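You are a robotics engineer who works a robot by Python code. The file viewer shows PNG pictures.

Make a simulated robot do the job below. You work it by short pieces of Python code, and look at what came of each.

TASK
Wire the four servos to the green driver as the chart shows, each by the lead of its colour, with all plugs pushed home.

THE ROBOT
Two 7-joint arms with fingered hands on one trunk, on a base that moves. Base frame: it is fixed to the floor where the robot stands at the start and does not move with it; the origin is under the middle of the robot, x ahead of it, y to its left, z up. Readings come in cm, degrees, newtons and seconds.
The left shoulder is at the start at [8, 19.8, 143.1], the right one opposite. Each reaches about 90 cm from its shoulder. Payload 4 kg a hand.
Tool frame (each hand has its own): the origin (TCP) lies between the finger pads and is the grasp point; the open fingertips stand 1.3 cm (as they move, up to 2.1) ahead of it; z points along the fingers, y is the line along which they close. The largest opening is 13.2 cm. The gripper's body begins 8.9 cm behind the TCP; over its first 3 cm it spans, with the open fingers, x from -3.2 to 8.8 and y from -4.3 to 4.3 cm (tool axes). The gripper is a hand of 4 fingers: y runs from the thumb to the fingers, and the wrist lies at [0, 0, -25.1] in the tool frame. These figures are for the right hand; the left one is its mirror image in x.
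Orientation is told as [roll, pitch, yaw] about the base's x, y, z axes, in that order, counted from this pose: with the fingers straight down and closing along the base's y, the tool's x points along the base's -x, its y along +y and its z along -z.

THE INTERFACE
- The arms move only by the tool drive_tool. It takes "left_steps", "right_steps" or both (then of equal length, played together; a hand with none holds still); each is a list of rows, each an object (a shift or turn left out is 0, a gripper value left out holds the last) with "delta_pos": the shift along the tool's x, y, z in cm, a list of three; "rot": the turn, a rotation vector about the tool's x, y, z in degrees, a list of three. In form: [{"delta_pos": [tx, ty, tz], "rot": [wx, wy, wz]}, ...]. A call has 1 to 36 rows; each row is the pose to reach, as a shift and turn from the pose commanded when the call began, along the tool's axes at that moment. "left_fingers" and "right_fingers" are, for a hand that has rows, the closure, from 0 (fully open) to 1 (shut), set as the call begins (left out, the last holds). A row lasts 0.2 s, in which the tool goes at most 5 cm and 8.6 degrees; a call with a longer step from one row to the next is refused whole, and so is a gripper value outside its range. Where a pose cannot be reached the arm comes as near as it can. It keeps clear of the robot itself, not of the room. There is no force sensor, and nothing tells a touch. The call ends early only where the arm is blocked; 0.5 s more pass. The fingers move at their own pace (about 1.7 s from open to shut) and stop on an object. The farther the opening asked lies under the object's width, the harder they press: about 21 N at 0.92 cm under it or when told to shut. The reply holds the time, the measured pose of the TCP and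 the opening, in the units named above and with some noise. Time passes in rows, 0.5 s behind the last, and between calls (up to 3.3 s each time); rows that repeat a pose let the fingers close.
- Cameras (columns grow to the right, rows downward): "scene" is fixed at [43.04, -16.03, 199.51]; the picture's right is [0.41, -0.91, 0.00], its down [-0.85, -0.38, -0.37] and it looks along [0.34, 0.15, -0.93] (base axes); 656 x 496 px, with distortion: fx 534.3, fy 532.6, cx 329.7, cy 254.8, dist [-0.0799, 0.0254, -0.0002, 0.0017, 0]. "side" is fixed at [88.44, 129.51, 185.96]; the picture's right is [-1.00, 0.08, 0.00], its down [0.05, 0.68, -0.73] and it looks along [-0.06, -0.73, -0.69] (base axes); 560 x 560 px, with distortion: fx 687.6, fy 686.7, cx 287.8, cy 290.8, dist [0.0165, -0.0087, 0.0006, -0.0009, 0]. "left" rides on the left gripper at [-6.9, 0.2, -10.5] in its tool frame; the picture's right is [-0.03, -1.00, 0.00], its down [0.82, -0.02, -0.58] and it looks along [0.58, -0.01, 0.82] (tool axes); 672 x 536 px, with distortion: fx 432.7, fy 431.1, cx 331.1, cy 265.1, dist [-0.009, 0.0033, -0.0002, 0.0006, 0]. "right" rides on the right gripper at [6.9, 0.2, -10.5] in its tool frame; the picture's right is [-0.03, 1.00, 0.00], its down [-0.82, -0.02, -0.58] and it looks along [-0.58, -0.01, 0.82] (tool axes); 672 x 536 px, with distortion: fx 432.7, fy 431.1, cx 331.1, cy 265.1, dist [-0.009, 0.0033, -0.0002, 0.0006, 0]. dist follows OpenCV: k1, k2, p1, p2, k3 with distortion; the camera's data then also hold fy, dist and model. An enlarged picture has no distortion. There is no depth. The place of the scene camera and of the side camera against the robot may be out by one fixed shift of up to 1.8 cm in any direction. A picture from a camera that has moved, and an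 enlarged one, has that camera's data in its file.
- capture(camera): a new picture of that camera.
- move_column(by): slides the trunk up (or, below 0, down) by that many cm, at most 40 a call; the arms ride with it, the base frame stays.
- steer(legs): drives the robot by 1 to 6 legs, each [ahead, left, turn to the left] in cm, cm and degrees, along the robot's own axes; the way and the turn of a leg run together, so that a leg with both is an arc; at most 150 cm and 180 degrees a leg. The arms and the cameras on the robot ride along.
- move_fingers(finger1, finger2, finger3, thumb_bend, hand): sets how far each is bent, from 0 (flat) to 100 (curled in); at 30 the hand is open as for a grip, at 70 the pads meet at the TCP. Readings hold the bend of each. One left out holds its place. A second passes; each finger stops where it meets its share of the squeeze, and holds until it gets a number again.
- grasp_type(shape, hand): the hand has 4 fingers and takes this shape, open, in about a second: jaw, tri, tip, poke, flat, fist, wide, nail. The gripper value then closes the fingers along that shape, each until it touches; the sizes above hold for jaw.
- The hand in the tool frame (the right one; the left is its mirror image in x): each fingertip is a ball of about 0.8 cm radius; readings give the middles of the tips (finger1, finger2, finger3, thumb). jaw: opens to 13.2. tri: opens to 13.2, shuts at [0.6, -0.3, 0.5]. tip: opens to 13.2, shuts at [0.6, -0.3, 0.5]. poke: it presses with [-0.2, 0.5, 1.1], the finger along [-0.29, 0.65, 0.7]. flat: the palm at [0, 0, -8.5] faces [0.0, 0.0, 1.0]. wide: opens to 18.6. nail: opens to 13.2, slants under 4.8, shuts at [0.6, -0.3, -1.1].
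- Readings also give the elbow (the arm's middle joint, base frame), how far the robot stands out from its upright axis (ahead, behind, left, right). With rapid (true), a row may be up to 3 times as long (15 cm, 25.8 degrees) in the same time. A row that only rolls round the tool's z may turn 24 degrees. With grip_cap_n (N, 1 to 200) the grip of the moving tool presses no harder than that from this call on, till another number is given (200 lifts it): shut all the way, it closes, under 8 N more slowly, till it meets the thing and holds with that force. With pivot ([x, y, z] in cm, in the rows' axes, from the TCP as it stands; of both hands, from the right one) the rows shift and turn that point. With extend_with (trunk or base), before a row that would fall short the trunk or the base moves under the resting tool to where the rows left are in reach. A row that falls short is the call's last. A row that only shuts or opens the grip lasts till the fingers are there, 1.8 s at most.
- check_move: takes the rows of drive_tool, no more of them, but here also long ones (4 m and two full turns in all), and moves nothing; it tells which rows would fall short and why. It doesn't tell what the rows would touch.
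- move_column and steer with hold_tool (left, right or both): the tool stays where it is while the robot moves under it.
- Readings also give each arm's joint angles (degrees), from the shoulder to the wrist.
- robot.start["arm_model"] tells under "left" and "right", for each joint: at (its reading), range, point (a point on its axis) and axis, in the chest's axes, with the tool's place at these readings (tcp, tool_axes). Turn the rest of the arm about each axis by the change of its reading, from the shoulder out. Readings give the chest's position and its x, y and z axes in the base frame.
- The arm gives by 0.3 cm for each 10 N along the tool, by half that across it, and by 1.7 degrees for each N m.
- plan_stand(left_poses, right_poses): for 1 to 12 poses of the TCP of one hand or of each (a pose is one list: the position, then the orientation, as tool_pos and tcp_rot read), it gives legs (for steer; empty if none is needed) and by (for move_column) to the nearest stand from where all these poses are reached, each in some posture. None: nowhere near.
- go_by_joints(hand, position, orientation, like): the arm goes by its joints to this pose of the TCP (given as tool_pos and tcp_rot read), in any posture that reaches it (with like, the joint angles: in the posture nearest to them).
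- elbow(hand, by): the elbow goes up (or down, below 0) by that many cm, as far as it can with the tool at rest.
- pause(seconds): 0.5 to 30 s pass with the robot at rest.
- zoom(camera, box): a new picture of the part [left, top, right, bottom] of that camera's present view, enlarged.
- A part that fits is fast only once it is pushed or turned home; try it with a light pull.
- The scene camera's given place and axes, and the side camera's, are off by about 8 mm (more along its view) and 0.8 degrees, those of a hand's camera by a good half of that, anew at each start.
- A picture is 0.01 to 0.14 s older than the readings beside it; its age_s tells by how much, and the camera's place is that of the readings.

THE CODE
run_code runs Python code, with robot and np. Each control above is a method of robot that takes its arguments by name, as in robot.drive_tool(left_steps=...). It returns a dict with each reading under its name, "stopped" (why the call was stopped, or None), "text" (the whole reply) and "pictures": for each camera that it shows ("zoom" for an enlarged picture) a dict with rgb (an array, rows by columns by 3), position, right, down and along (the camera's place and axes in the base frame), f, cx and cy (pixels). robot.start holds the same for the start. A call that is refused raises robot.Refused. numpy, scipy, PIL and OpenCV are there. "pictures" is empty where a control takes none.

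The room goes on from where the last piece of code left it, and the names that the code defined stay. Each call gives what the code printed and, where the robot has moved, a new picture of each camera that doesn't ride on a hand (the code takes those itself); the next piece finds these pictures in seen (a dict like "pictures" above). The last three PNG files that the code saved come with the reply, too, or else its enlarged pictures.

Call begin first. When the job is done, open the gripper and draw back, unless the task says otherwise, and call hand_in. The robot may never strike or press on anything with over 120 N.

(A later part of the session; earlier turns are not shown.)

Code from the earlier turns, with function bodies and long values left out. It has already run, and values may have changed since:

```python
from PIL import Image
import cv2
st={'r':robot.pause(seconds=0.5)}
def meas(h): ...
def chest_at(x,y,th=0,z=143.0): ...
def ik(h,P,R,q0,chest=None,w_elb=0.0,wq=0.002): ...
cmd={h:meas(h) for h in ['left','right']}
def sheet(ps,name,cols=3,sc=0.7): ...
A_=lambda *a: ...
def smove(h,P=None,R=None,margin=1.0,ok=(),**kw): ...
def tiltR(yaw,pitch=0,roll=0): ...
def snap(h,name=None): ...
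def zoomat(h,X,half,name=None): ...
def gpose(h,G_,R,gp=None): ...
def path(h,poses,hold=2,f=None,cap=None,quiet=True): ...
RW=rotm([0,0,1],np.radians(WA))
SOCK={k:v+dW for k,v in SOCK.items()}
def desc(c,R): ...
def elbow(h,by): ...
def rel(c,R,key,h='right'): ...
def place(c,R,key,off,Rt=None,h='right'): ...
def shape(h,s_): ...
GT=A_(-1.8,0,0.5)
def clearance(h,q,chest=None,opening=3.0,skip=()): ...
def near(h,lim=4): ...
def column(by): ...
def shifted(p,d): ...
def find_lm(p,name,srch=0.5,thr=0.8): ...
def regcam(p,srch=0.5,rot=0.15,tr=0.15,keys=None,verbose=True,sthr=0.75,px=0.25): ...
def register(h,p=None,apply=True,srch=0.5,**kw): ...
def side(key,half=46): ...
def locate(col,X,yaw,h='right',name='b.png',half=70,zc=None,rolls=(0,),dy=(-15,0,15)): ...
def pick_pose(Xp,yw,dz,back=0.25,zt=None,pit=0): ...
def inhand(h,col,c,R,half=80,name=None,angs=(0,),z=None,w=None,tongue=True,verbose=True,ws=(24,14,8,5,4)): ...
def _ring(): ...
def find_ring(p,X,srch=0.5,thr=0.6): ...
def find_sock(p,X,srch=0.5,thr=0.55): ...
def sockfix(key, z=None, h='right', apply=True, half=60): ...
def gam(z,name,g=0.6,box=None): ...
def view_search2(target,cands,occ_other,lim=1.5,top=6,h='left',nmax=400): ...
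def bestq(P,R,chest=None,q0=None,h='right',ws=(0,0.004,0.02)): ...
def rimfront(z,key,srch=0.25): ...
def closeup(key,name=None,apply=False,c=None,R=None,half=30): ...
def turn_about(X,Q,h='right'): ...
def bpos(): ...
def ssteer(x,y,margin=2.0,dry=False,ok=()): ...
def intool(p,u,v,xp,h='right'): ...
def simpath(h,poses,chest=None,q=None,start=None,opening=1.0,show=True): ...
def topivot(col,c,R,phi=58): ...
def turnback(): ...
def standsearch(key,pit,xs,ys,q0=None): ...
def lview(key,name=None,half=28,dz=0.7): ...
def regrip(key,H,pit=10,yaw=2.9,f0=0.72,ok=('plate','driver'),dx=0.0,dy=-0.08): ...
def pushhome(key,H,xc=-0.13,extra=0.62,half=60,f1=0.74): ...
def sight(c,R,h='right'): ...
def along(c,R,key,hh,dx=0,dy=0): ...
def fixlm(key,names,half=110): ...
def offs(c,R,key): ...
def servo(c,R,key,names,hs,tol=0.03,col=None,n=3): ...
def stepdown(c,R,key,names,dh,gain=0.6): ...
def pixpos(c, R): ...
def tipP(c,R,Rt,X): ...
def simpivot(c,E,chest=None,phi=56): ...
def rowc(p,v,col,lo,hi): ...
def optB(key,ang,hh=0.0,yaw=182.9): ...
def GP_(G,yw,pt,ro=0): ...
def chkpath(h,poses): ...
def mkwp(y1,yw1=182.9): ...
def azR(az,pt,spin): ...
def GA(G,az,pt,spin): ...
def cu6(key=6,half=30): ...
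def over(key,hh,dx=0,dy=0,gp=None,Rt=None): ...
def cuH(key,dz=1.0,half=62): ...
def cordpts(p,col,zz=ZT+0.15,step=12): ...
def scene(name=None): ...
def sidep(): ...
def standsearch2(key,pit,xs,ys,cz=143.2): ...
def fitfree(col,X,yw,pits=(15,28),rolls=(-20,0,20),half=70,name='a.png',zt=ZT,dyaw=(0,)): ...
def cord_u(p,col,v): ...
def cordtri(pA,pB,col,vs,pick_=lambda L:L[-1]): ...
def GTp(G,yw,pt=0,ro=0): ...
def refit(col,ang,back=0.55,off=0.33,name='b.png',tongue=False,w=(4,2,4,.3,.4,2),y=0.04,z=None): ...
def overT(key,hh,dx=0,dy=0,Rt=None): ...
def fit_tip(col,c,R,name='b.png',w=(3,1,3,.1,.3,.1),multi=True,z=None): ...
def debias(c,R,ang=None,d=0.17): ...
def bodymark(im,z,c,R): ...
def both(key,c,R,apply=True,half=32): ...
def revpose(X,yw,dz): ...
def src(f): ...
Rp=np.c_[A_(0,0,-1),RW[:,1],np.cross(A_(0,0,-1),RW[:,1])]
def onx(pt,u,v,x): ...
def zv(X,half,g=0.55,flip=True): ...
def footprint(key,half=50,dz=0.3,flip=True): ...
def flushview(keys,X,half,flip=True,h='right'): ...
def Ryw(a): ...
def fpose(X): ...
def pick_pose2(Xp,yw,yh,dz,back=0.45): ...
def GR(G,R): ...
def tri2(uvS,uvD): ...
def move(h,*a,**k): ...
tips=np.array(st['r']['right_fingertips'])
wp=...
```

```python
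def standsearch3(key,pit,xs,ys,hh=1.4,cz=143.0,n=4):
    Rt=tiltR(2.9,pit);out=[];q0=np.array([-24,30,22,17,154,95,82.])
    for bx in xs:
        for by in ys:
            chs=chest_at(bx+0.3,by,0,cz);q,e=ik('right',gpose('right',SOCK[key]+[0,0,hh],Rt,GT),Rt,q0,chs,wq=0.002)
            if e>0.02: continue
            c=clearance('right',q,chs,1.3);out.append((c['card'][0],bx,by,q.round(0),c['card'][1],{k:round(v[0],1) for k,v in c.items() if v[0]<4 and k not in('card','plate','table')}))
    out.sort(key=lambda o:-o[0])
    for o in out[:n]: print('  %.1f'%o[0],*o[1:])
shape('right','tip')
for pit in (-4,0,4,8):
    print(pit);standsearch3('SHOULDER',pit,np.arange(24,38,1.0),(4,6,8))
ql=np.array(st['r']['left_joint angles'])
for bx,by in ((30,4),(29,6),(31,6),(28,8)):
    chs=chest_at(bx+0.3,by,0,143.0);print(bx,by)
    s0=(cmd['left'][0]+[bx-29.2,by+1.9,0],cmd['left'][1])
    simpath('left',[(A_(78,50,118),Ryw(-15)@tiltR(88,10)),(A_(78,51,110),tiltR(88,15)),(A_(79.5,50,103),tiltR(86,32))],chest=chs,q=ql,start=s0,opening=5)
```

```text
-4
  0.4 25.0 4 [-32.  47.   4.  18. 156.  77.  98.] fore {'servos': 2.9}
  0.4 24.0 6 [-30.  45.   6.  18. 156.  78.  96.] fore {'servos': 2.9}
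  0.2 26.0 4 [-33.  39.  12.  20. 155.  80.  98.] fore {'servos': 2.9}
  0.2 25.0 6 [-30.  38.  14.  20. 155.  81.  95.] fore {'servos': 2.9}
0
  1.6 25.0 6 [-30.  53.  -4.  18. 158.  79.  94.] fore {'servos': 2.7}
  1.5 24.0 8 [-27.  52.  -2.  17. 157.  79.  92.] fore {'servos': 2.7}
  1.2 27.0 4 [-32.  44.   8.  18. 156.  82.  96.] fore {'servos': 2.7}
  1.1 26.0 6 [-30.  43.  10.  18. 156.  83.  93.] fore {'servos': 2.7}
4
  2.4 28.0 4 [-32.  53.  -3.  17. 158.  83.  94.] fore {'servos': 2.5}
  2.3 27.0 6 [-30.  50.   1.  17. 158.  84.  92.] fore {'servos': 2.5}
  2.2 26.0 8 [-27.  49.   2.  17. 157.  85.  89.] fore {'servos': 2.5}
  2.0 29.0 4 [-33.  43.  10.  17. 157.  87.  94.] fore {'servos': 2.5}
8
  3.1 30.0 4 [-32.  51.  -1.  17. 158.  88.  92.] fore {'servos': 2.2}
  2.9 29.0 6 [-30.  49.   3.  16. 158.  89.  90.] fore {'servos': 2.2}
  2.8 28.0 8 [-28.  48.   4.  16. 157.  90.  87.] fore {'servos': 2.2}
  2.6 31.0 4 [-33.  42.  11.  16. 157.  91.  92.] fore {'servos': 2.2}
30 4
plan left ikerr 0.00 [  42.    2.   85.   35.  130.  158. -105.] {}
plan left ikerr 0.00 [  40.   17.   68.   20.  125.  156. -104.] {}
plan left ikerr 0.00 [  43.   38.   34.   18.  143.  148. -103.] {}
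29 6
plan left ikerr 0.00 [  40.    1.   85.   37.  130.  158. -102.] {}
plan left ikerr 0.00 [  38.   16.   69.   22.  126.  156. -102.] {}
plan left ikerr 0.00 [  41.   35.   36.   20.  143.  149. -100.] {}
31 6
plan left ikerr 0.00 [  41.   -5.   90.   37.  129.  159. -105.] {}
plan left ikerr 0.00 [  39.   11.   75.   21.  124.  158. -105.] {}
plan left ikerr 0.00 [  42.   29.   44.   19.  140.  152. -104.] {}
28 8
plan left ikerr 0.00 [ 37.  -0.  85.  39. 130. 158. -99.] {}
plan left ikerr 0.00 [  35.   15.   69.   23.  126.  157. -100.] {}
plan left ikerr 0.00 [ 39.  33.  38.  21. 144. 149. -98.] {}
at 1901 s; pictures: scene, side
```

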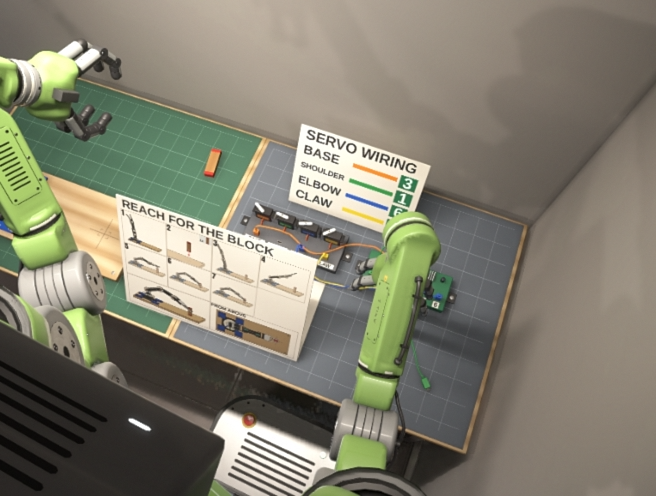

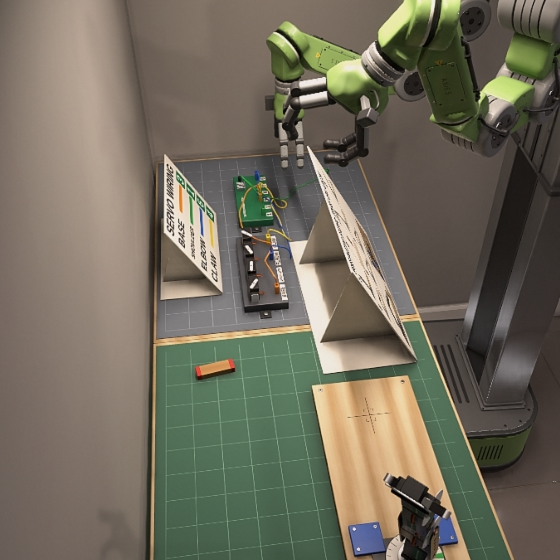

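```python
standsearch3('SHOULDER',11,np.arange(29,36,0.5),(4.5,),n=6)
smove('right',*GTp((77.5,-16,99),2.9,5),f=0.72,step=2,hold=3)
ssteer(32.2,4.5)
column(st['r']['trunk travel left (down, up)'][1])
wl=[(A_(78,50,118),Ryw(-15)@tiltR(88,10)),(A_(78,51,110),tiltR(88,15)),(A_(79.0,49,103),tiltR(86,32))]
simpath('left',wl,opening=5);r_=chkpath('left',wl)
```

```text
3.8 31.0 4.5 [-32.  54.  -5.  17. 159.  91.  90.] fore {'servos': 2.0}
  3.4 31.5 4.5 [-32.  47.   5.  16. 158.  92.  90.] fore {'servos': 2.0}
  3.2 32.0 4.5 [-32.  43.  10.  15. 157.  94.  90.] fore {'servos': 2.0}
  3.0 32.5 4.5 [-32.  40.  14.  16. 157.  95.  89.] fore {'servos': 2.0}
  2.8 33.0 4.5 [-33.  37.  18.  16. 156.  96.  89.] fore {'servos': 2.0}
  2.6 33.5 4.5 [-33.  34.  21.  17. 156.  97.  89.] fore {'servos': 2.0}
right [ 75.53 -16.14  99.48] [0.2, 5.0, 2.7] err [-0.22 -0.05 -0.17] 0.29 open 5.23 q [-8.1, -8.1, 48.6, 72.9, 105.3, 165.1, 20.3]
{('right', 'card'): (4.2, 'finger')}
base [32.03, 3.94, -0.3] L [81.35, 44.1, 130.31] R [78.59, -9.84, 99.51] [0.0, 4.9, 2.6] chest [32.6, 4.34, 142.86]
chest [32.6, 4.34, 142.86] [-84.0, 0.0] [array([-0.03,  0.14,  0.23]), array([-0.15,  0.06,  0.07])]
plan left ikerr 0.00 [  44.   -4.   92.   35.  129.  160. -108.] {}
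plan left ikerr 0.00 [  42.   11.   76.   19.  123.  158. -108.] {}
plan left ikerr 0.00 [  44.   25.   50.   17.  137.  155. -108.] {}
every row is in reach
left fingertips at the last pose, as now bent (base frame): [[75.6, 51.5, 102.9], [75.4, 48.5, 104.8], [82.2, 48.0, 104.8], [82.4, 51.0, 102.8]]
at 1908 s; pictures: scene, side
```

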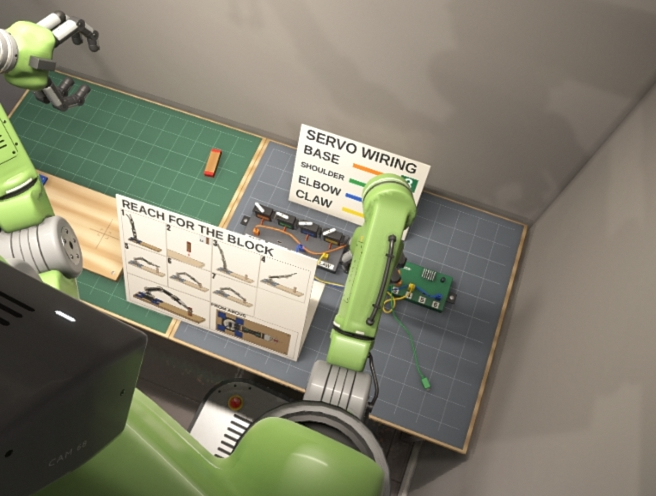

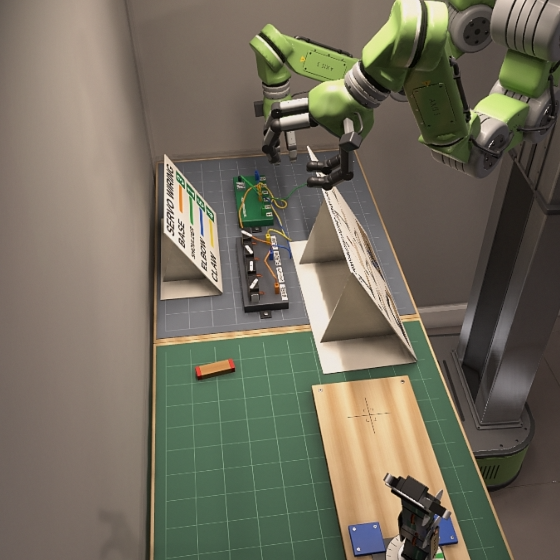

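```python
for P,R in wl: smove('left',P,R,step=2,astep=4,margin=2.5)
move('left',hold=3,quiet=True)
p=snap('left');Image.fromarray(p['rgb'][::-1,::-1]).save('a.png')
z,im=lview('SHOULDER','b.png',half=40)
print(register('right',srch=0.9,tr=0.5,rot=0.3))
Image.fromarray(snap('right')['rgb'][::-1,::-1]).save('c.png')
```

```text
left [ 77.85  50.3  118.07] [-14.9, 9.2, 85.3] err [-0.15  0.3   0.07] 0.36 open 5.22 q [44.6, -4.0, 91.9, 34.2, 127.5, 161.5, -110.0]
left [ 77.91  51.43 110.22] [0.4, 15.2, 88.2] err [-0.09  0.43  0.22] 0.45 open 5.22 q [42.1, 11.2, 78.4, 15.1, 126.7, 153.8, -105.0]
left [ 78.88  49.36 103.19] [0.4, 31.8, 86.3] err [-0.12  0.36  0.19] 0.4 open 5.22 q [44.5, 25.4, 52.2, 13.1, 139.9, 150.7, -105.8]
px/cm x [69.7 -2.5] y [  0.4 -34.3] z [ 2.  61.2]
reg [2, 'L1', 'L2', 'L6', 'txt'] shift [-0.04  0.04  0.    0.1  -0.07  0.03] res 0.4
[-0.04  0.04  0.    0.1  -0.07  0.03]
at 1915 s; pictures: scene, side, a.png, b.png, c.png
```

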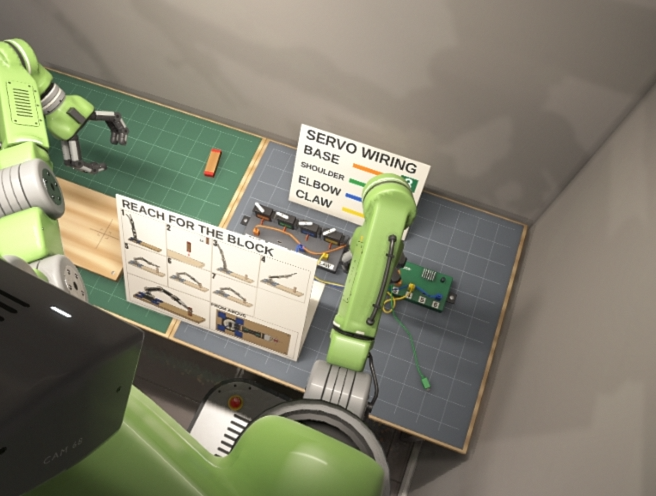

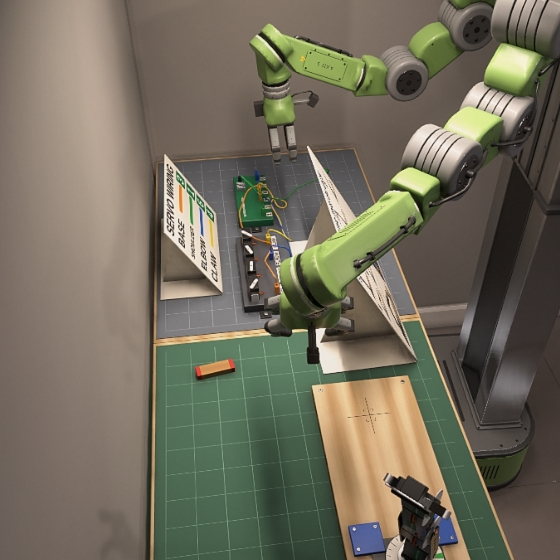

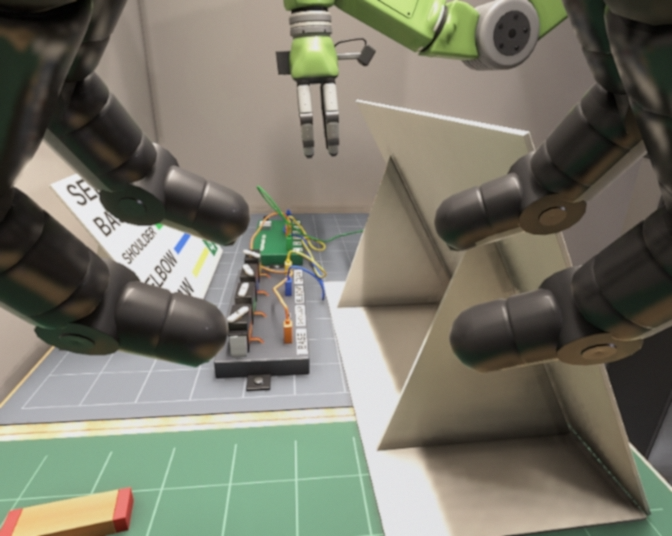

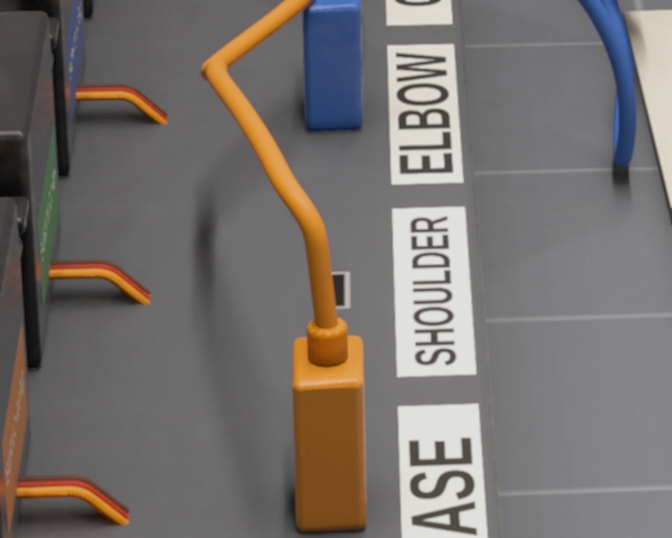

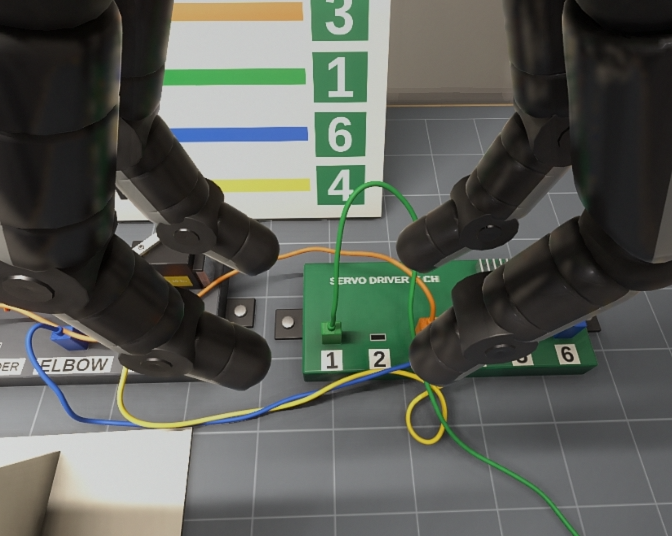

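```python
smove('left',A_(76.0,50,103),tiltR(86,32),step=1,margin=2.5,hold=2)
Rt=tiltR(2.9,11)
for G in ((83,-8,101),(83.5,3,101),(83.2,12,100)):
    smove('right',*GTp(G,2.9,11),f=0.8,step=2,astep=4,margin=2.0)
elbow('right',3)
smove('right',*overT('SHOULDER',10,-0.5,0,Rt),step=1.5,margin=2.0,hold=2)
print(register('right',srch=0.9,tr=0.5,rot=0.3),near('right',8))
Image.fromarray(snap('right')['rgb'][::-1,::-1]).save('a.png')
z,im=lview('SHOULDER','b.png',half=55,dz=1.5)
```

```text
left [ 75.94  50.49 103.25] [0.4, 31.8, 86.3] err [-0.06  0.49  0.25] 0.4 open 5.22 q [47.6, 20.4, 58.6, 12.0, 135.3, 154.8, -112.2]
right [ 81.32  -7.95 101.85] [-0.3, 11.1, 2.8] err [-0.01  0.13  0.02] 0.31 open 2.67 q [-9.8, -0.9, 60.9, 47.4, 105.9, 165.1, 22.0]
right [ 81.79   3.02 102.05] [-0.4, 11.1, 2.8] err [-0.04  0.1   0.22] 0.41 open 2.67 q [-22.2, 8.0, 59.4, 35.4, 122.5, 149.4, 49.1]
right [ 81.49  11.97 100.89] [-0.3, 11.1, 2.8] err [-0.04  0.05  0.06] 0.31 open 2.67 q [-31.3, 21.7, 42.3, 36.9, 129.0, 143.3, 63.3]
elbow [59.89, -3.51, 126.54] [-31.3, 19.8, 54.6, 21.0, 136.3, 133.0, 70.2] [-0.03  0.06  0.05] chest axes: [[1.0, -0.0029, -0.0024], [0.0029, 1.0, -0.0018], [0.0024, 0.0018, 1.0]]
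Traceback (most recent call last):
  File "code374", line 6, in <module>
    smove('right',*overT('SHOULDER',10,-0.5,0,Rt),step=1.5,margin=2.0,hold=2)
    ~~~~~^^^^^^^^^^^^^^^^^^^^^^^^^^^^^^^^^^^^^^^^^^^^^^^^^^^^^^^^^^^^^^^^^^^^
  File "code19", line 57, in smove
    if bad or em>0.5: raise RuntimeError(f'unsafe {bad} ikerr {em:.2f} q {q.round(0)}')
                      ^^^^^^^^^^^^^^^^^^^^^^^^^^^^^^^^^^^^^^^^^^^^^^^^^^^^^^^^^^^^^^^^^
RuntimeError: unsafe {'card': (1.2, 'cam', np.float64(0.88))} ikerr 0.00 q [-33.  24.  39.  24. 146. 118.  80.]
at 1922 s; pictures: scene, side
```

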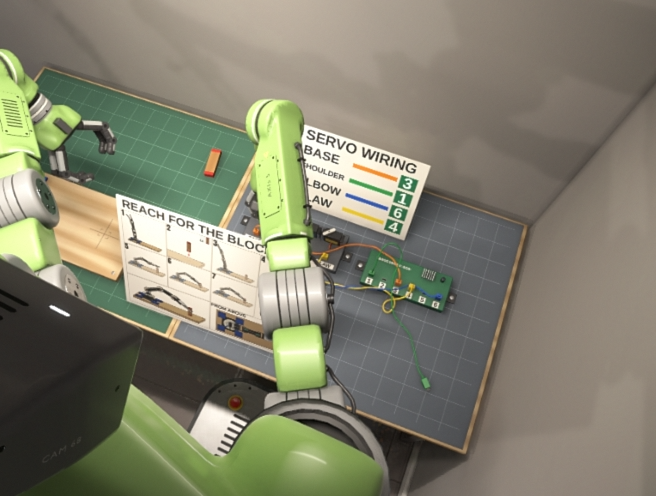

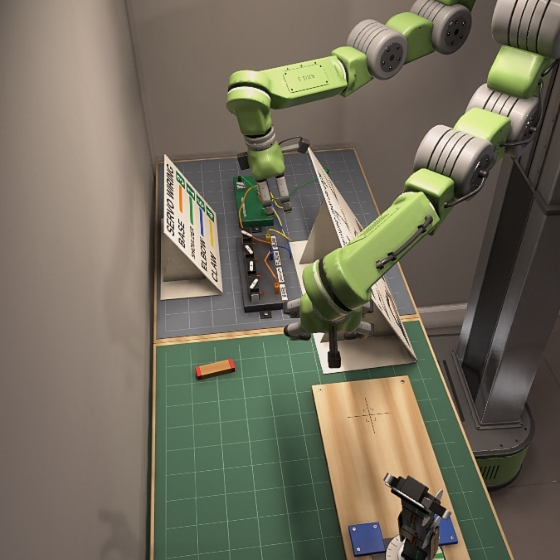

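```python
smove('right',*overT('SHOULDER',16,1.2,0,Rt),step=1.5,margin=2.0)
smove('right',*overT('SHOULDER',8,1.2,0,Rt),step=1.5,margin=2.0,hold=2,ok=('servos',))
print(register('right',srch=0.9,tr=0.5,rot=0.3),near('right',8))
Image.fromarray(snap('right')['rgb'][::-1,::-1]).save('a.png')
z,im=lview('SHOULDER','b.png',half=55,dz=1.5)
```

```text
right [82.38 13.71 99.32] [-0.3, 11.3, 2.8] err [-0.08  0.19  0.1 ] 0.42 open 2.67 q [-32.2, 26.5, 45.2, 20.9, 139.6, 128.2, 74.1]
right [82.46 13.65 91.28] [-0.2, 11.2, 2.7] err [-0.    0.13  0.06] 0.32 open 2.67 q [-32.2, 33.2, 26.4, 22.7, 148.5, 112.4, 82.2]
reg ['SHOULDER', 'CLAWl'] shift [ 0.17  0.01  0.14  0.01 -0.   -0.04] res 0.0
[ 0.17  0.01  0.14  0.01 -0.   -0.04] {'card': (3.6, 'cam'), 'servos': (3.8, 'finger'), 'plate': (7.5, 'finger')}
px/cm x [50.5 -1.8] y [  2.8 -24.3] z [ 2.5 44.2]
at 1925 s; pictures: scene, side, a.png, b.png
```

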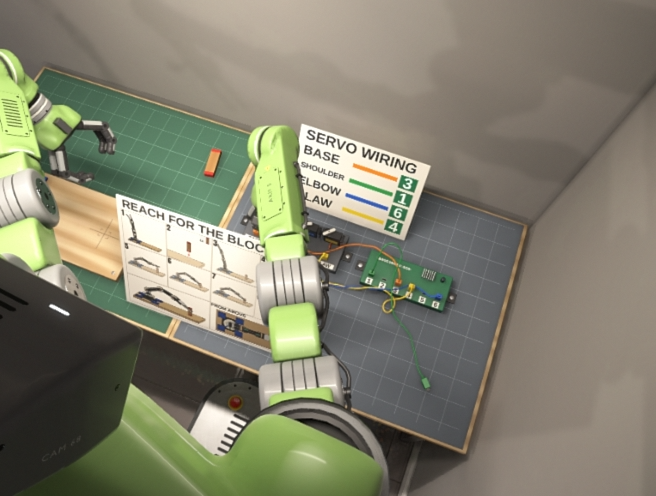

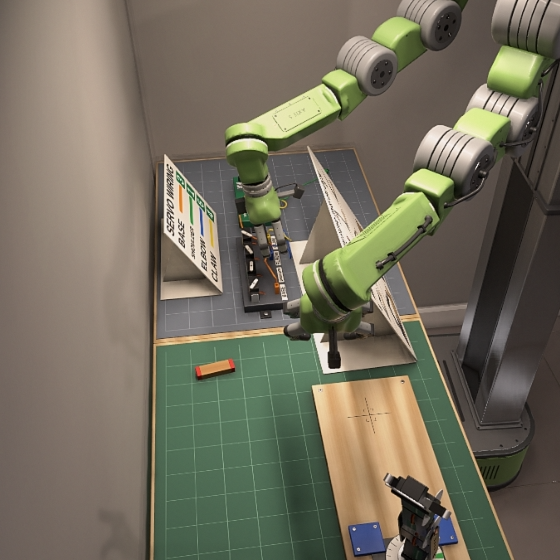

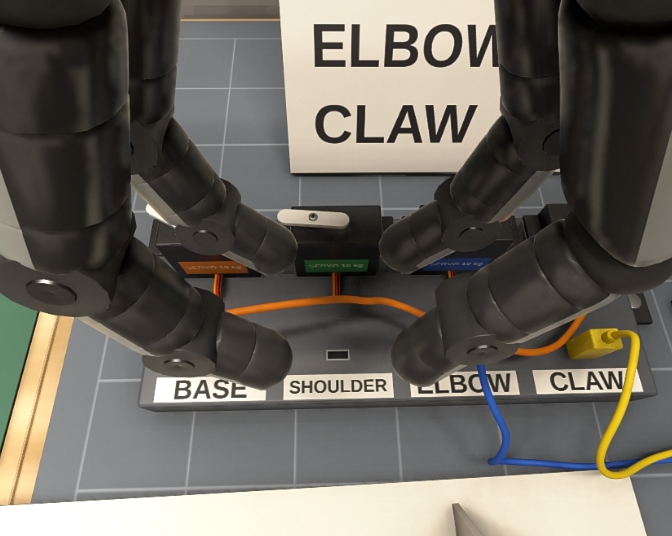

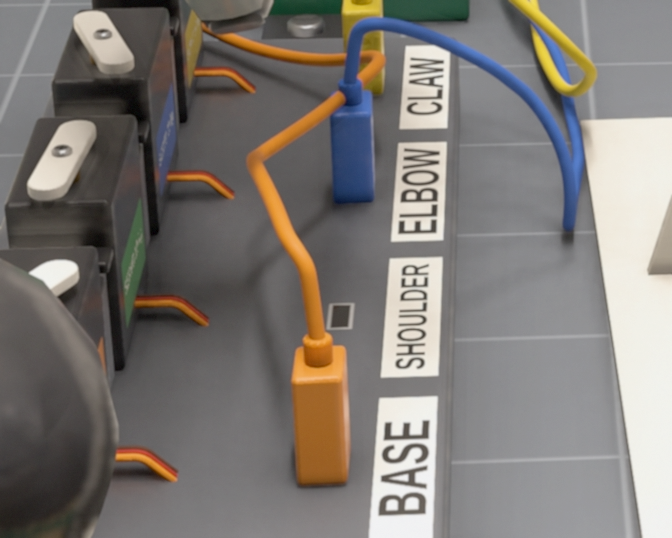

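```python
smove('right',*overT('SHOULDER',17,1.2,0,Rt),step=1.5,margin=2.0,ok=('servos',),quiet=True)
for G in ((84,3,100.5),(83,-8,100),(81.5,-9.4,92)):
    smove('right',*GTp(G,2.9,11),step=2,astep=4,margin=1.8,quiet=True)
print(register('right',srch=0.9,tr=0.5,rot=0.3))
smove('right',*overT(1,4.2,-1.8,0,Rt),step=1.2,ok=('driver',),quiet=True)
smove('right',*overT(1,2.6,-0.1,0,Rt),step=0.6,ok=('driver','table'),hold=2)
print(register('right'))
p=snap('right');Image.fromarray(p['rgb'][::-1,::-1]).save('a.png')
t,R_=cmd['right']
cS,RS=fit_tip('green',R_.T@(SOCK[1]+RW@A_(0,0,1.25)-t),R_.T@Rp)
print('world centre rel socket',RW.T@(t+R_@cS-SOCK[1]));rel(cS,RS,1)
z,im=lview(1,'c.png',half=22,dz=1.5)
```

```text
reg [2, 'L1', 'L2', 'L6', 'txt'] shift [-0.18 -0.02  0.04 -0.08  0.05  0.03] res 0.7
[-0.18 -0.02  0.04 -0.08  0.05  0.03]
right [82.14 -9.13 85.95] [-0.2, 11.3, 2.8] err [-0.14  0.25  0.13] 0.36 open 2.67 q [-8.0, 6.5, 49.1, 23.4, 145.5, 109.5, 59.7]
   near {'driver': (2.0, 'finger')}
reg [2, 'L1', 'txt'] shift [ 0.02  0.01 -0.   -0.   -0.01  0.12] res 0.5
[ 0.02  0.01 -0.   -0.   -0.01  0.12]
score 0.89 centre [-2.14 -0.    2.04] ang 75.4 side 1.8 twist 1.0 tip [-2.58  0.05  3.73]
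world centre rel socket [-0.04  0.01  1.02]
tip-socket [0.069, 0.066, -0.727] lean x 3.6 y 1.8 yaw 1.2
px/cm x [90.3 -1.8] y [  3.6 -31.1] z [ 3.9 84.3]
at 1934 s; pictures: scene, side, a.png, b.png, c.png
```

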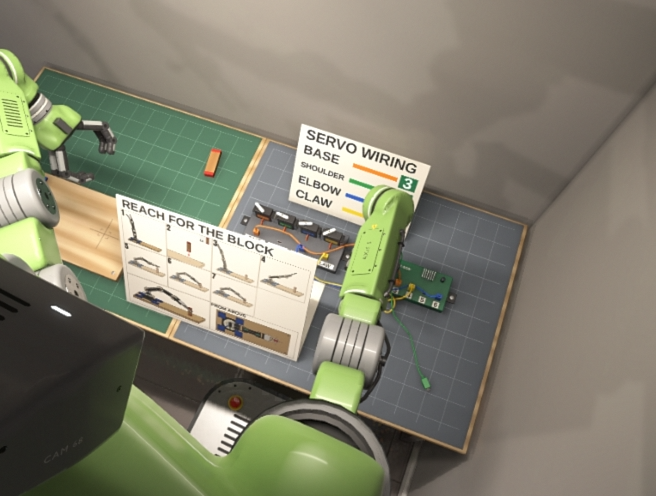

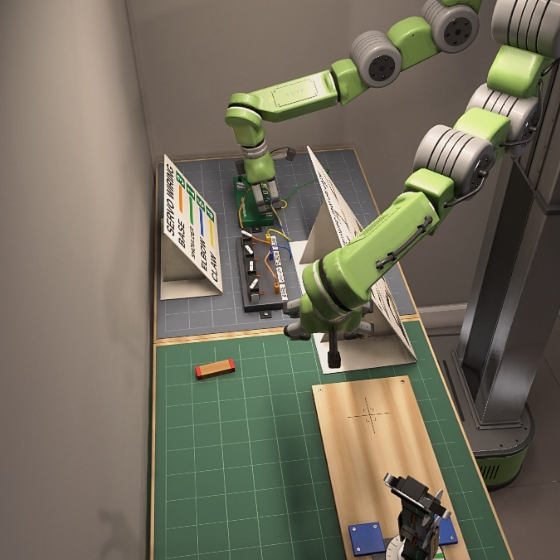

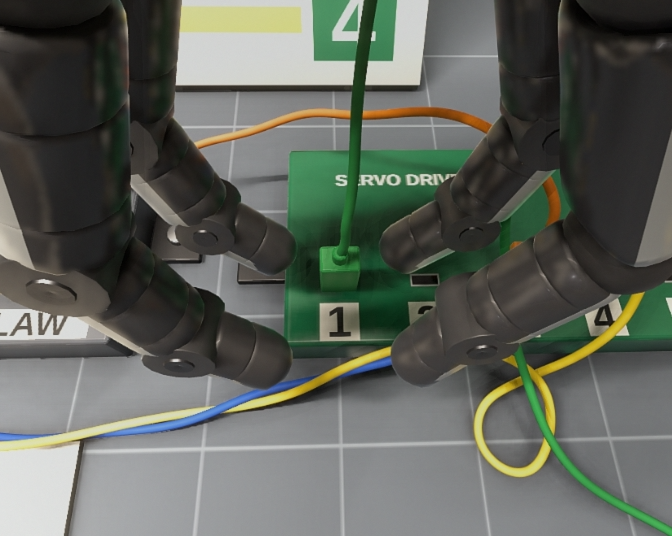

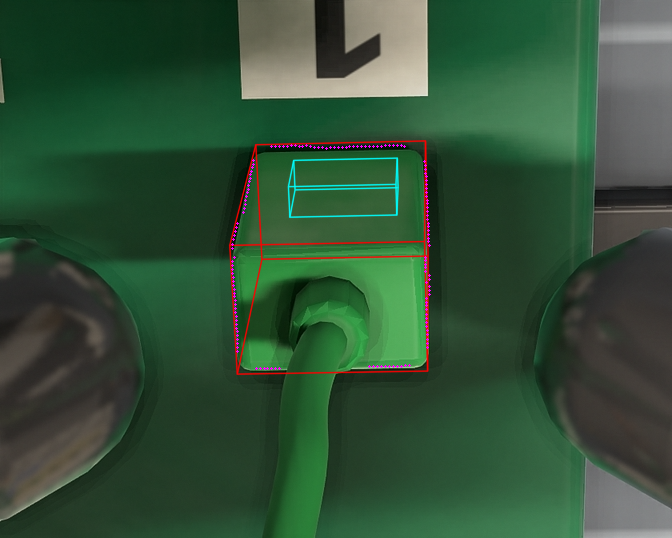

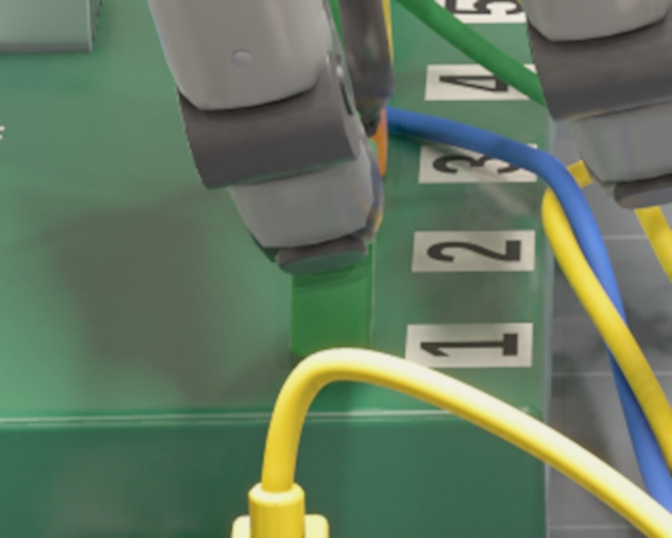

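```python
move('right',*overT(1,1.5,-0.05,-0.02,Rt),step=0.4,hold=2,quiet=True)
print(register('right'))
move('right',*overT(1,1.5,-0.05,-0.02,Rt),step=0.4,hold=1,quiet=True)
move('right',f=1.0,cap=200,hold=5,quiet=True);print(st['r']['right_fingertips'])
P1=cmd['right'][0].copy();Rt=cmd['right'][1];tG=P1.copy()
z0=zoomat('right',SOCK[1]+[0,0,1.0],60)
poses=[(P1+RW@A_(0,0.08*s_,z_),Rt) for z_,s_ in((0.12,1),(0.24,-1),(0.36,1),(0.48,-1),(0.62,1),(0.8,-0.5),(1.0,0),(1.3,0))]
path('right',poses,hold=1);print(st['r']['right_fingertips'],meas('right')[0]-cmd['right'][0])
z1=zoomat('right',SOCK[1]+[0,0,1.6],60)
sheet([(255*(z_['rgb']/255.)**0.55).astype(np.uint8)[::-1,::-1] for z_ in (z0,z1)],'a.png',2,0.9)
z,im=lview(1,'c.png',half=22,dz=1.5)
```

```text
reg [2, 'L1', 'txt'] shift [ 0.02  0.06 -0.04 -0.02  0.01  0.13] res 0.4
[ 0.02  0.06 -0.04 -0.02  0.01  0.13]
[[1.86, 0.61, 0.39], [-1.82, 1.08, 0.49], [-1.75, -1.25, 0.44], [1.86, -0.42, 0.39]]
[[1.86, 0.61, 0.39], [-1.82, 1.08, 0.49], [-1.75, -1.25, 0.44], [1.86, -0.42, 0.39]] [-0.18  0.03  0.11]
px/cm x [90.3 -1.8] y [  3.6 -31.1] z [ 3.9 84.3]
at 1940 s; pictures: scene, side, a.png, c.png
```

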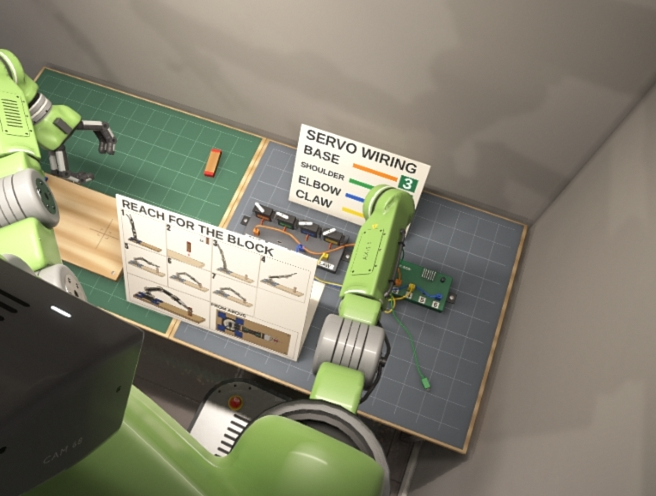

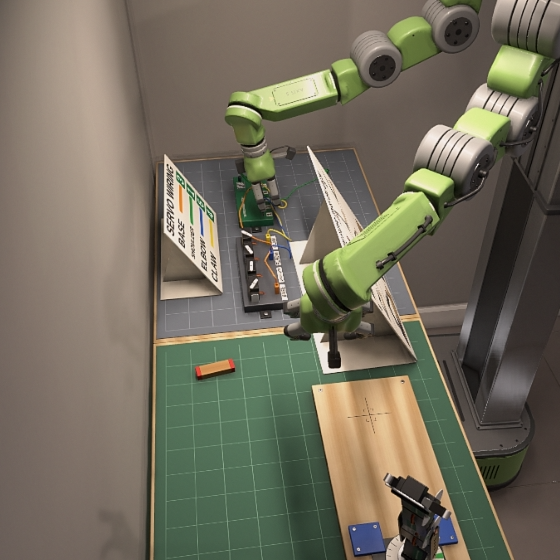

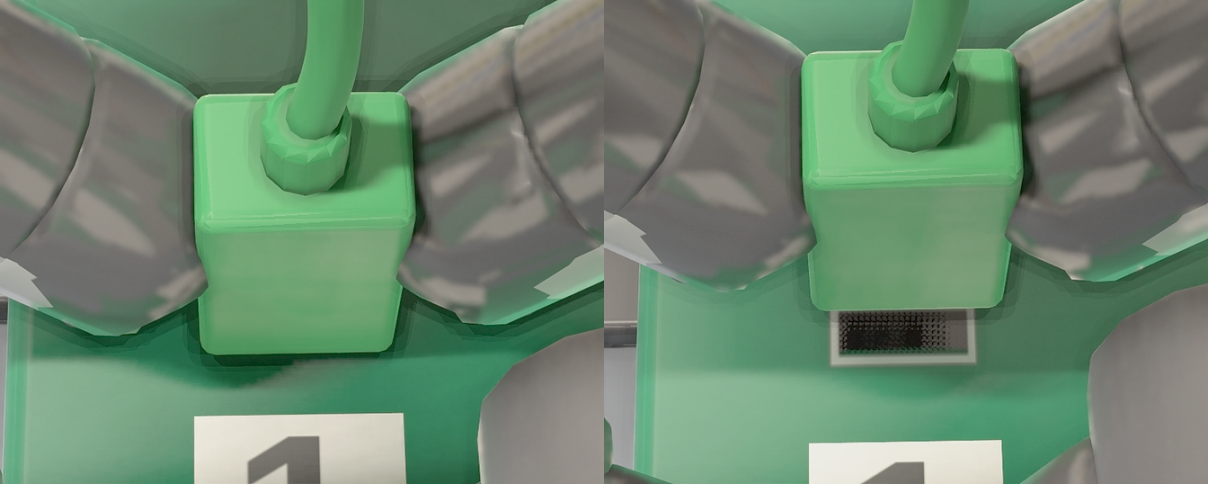

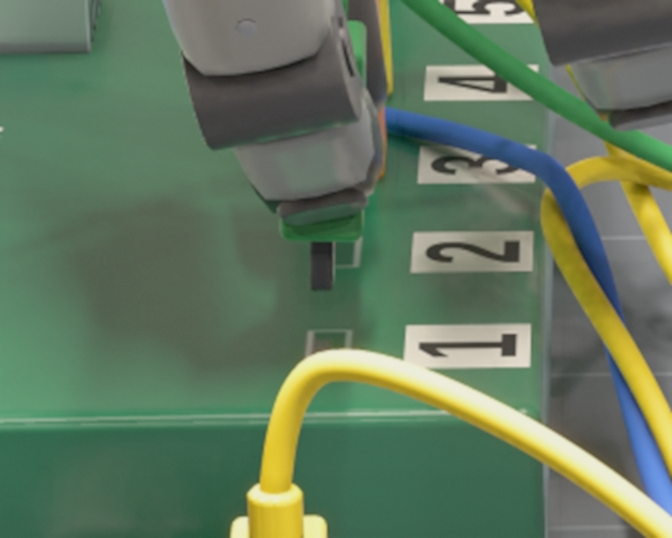

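```python
cH=Rt.T@(SOCK[1]+RW@A_(-0.02,0,1.27)-tG);RH=Rt.T@Rp;desc(cH,RH)
for G in ((83.8,-8.5,91),(83.8,-6,98),(84,3,100)):
    smove('right',*GTp(G,2.9,11),step=2,astep=4,margin=1.8,quiet=True,ok=('driver','table'))
smove('right',*overT('SHOULDER',16.5,1.2,0,Rt),step=2,margin=1.8,quiet=True)
elbow('right',2)
smove('right',*overT('SHOULDER',8,1.0,0,Rt),step=2,margin=1.8,ok=('servos',),quiet=True)
smove('right',*overT('SHOULDER',5,-0.3,0,Rt),step=1.2,margin=1.8,ok=('servos','plate'),hold=2)
print(register('right',srch=0.9,tr=0.5,rot=0.3),near('right',8))
Image.fromarray(snap('right')['rgb'][::-1,::-1]).save('a.png')
c2,R2=fit_tip('green',cH,RH)
z,im=lview('SHOULDER','c.png',half=40,dz=1.8)
```

```text
centre [-1.87  0.02  0.72] ang 79.0 side 0.0 twist 0.0 tip [-2.21  0.02  2.44]
elbow [61.3, -2.2, 129.19] [-32.2, 26.9, 53.9, 7.5, 143.7, 121.2, 77.9] [-0.    0.02  0.24] chest axes: [[1.0, -0.0029, -0.0025], [0.0029, 1.0, -0.0019], [0.0025, 0.0019, 1.0]]
right [80.97 13.51 88.35] [-0.2, 11.2, 2.9] err [0.01 0.06 0.13] 0.28 open 0.09 q [-33.0, 28.5, 33.7, 17.5, 150.6, 108.5, 84.6]
reg ['SHOULDER', 'CLAWl'] shift [ 0.11 -0.02  0.17  0.   -0.   -0.01] res 0.0
[ 0.11 -0.02  0.17  0.   -0.   -0.01] {'card': (3.7, 'cam'), 'servos': (3.4, 'finger'), 'plate': (4.5, 'finger'), 'table': (6.7, 'finger')}
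score 0.84 centre [-1.81  0.03  0.71] ang 74.8 side 0.1 twist -0.1 tip [-2.27  0.03  2.4 ]
px/cm x [69.1 -2.4] y [  3.9 -33.2] z [ 3.5 60.6]
at 1949 s; pictures: scene, side, a.png, b.png, c.png
```

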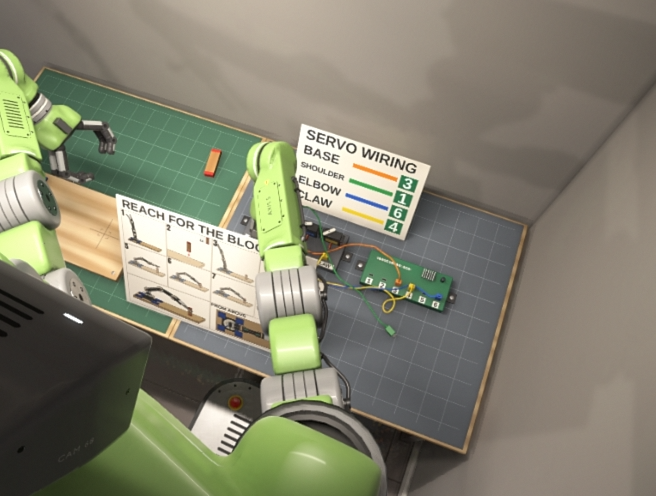

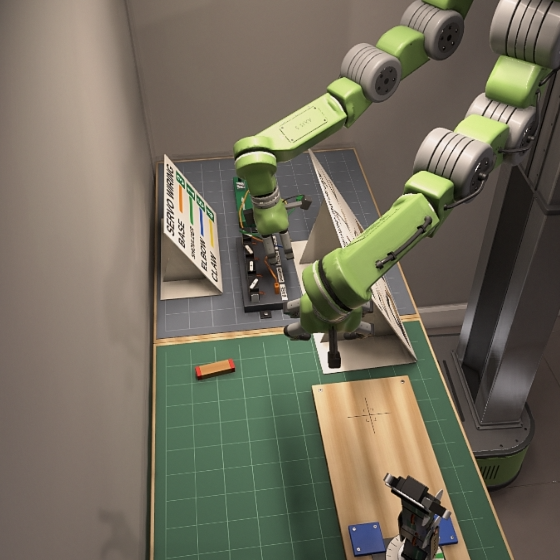

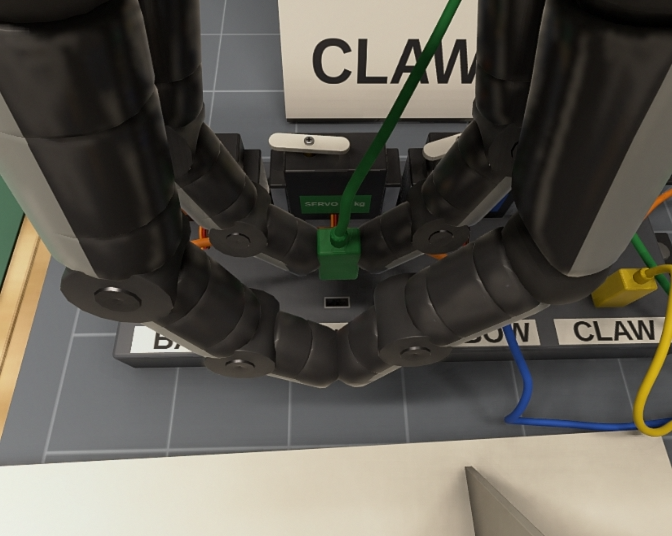

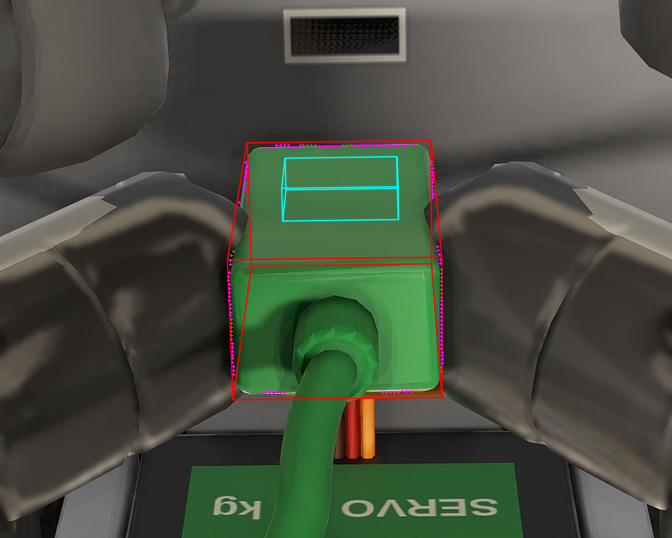

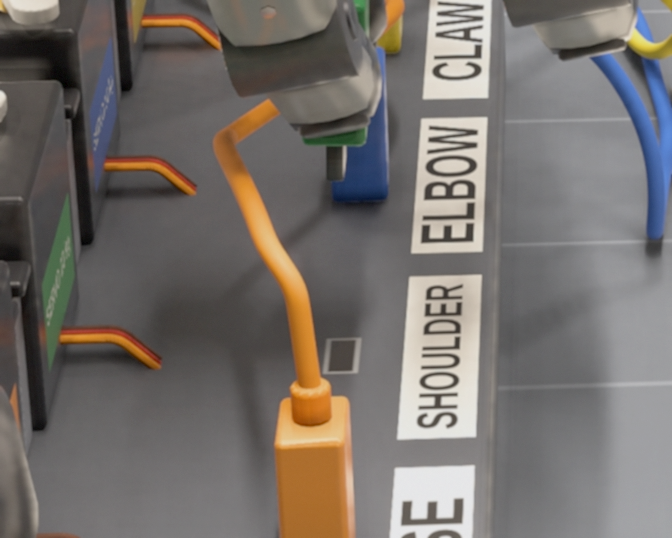

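```python
cH=A_(-1.87,0.03,0.72)
smove('right',*place(cH,RH,'SHOULDER',(-0.05,0,1.2)),step=0.6,margin=1.5,ok=('servos','plate','table'),hold=2)
sockfix('SHOULDER')
smove('right',*place(cH,RH,'SHOULDER',(0,0,0.4)),step=0.25,margin=1.2,ok=('servos','plate','table'),hold=2)
print(near('right',5))
ims=both('SHOULDER',cH,RH);rel(cH,RH,'SHOULDER');sheet(ims,'a.png',2,0.9)
Image.fromarray(snap('right')['rgb'][::-1,::-1]).save('b.png')
```

```text
right [81.05 13.48 86.43] [-0.3, 11.2, 2.9] err [-0.14  0.05  0.03] 0.36 open 0.09 q [-32.9, 31.9, 27.2, 17.3, 152.7, 104.1, 86.4]
   near {'servos': (2.8, 'finger'), 'plate': (2.5, 'finger')}
rim off 0.003 0.044 score 0.70
right [81.22 13.72 85.58] [-0.3, 11.2, 2.9] err [-0.02  0.29 -0.02] 0.36 open 0.09 q [-32.8, 33.5, 23.8, 18.6, 153.0, 103.4, 86.6]
   near {'card': (2.5, 'fore'), 'servos': (2.4, 'finger'), 'plate': (1.6, 'finger')}
{'card': (2.5, 'fore'), 'servos': (2.4, 'finger'), 'plate': (1.6, 'finger'), 'table': (3.8, 'finger')}
rim off -0.020 0.020 score 0.89
tip-socket [0.02, -0.02, 0.4] lean x 0.0 y 0.0 yaw -0.0
at 1952 s; pictures: scene, side, a.png, b.png
```

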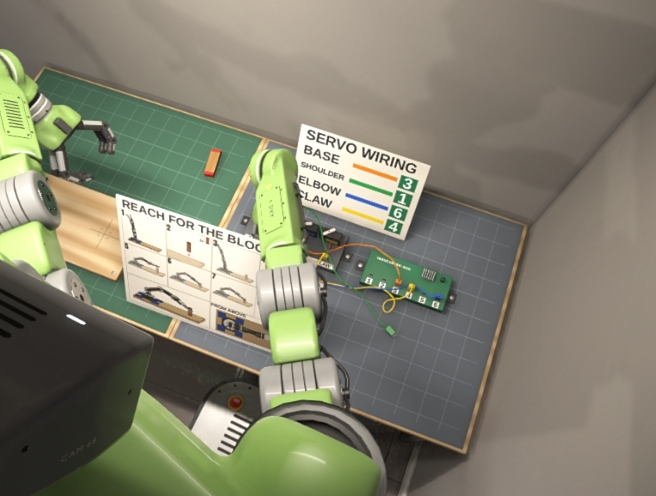

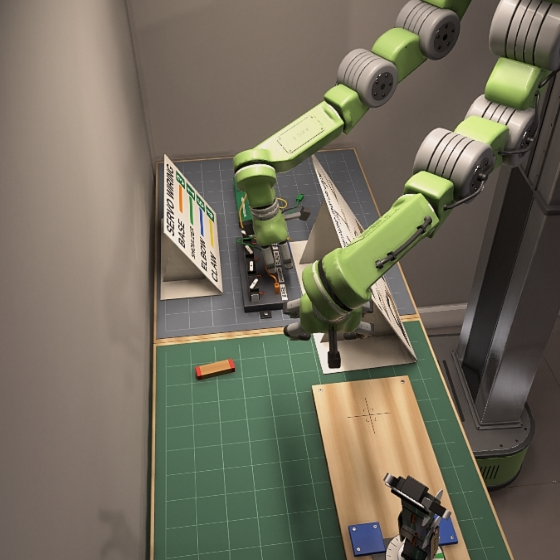

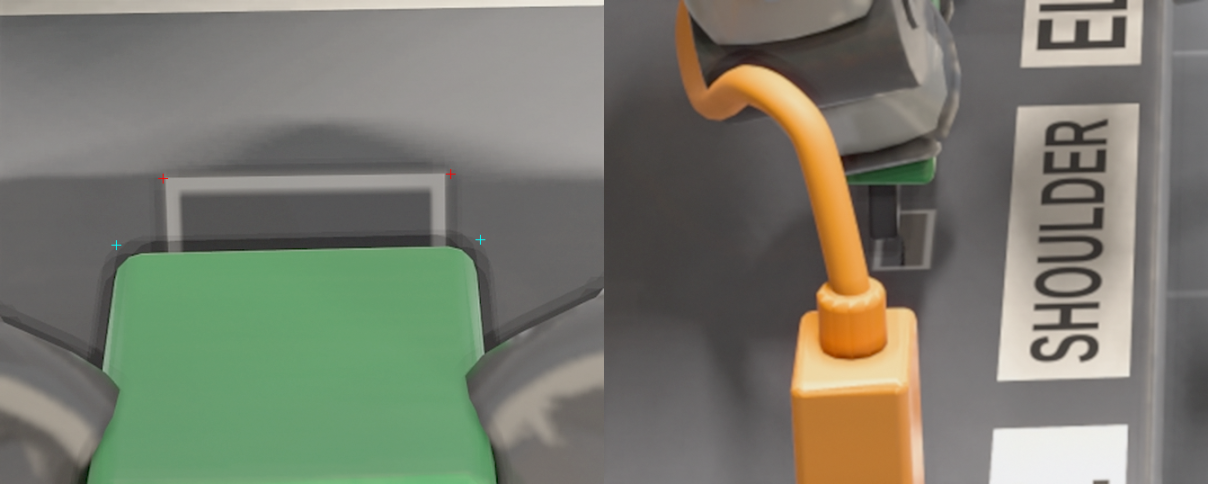

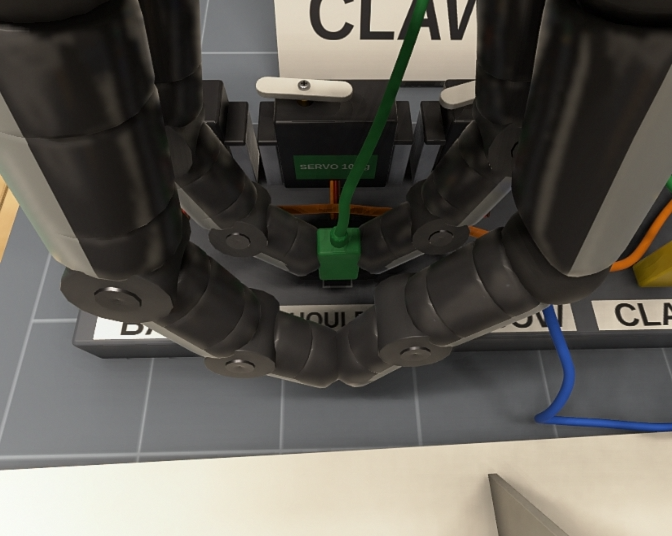

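```python
move('right',cmd['right'][0]+RW@A_(-0.14,0.02,-0.12),step=0.1,hold=2,quiet=True)
ims=both('SHOULDER',cH,RH,apply=False);sheet(ims,'a.png',2,0.9)
Image.fromarray(cv2.resize(ims[1][130:400,200:470].copy(),None,fx=2.4,fy=2.4,interpolation=cv2.INTER_CUBIC)).save('b.png')
```

```text
rim off -0.020 -0.020 score 0.85
at 1953 s; pictures: scene, side, a.png, b.png
```

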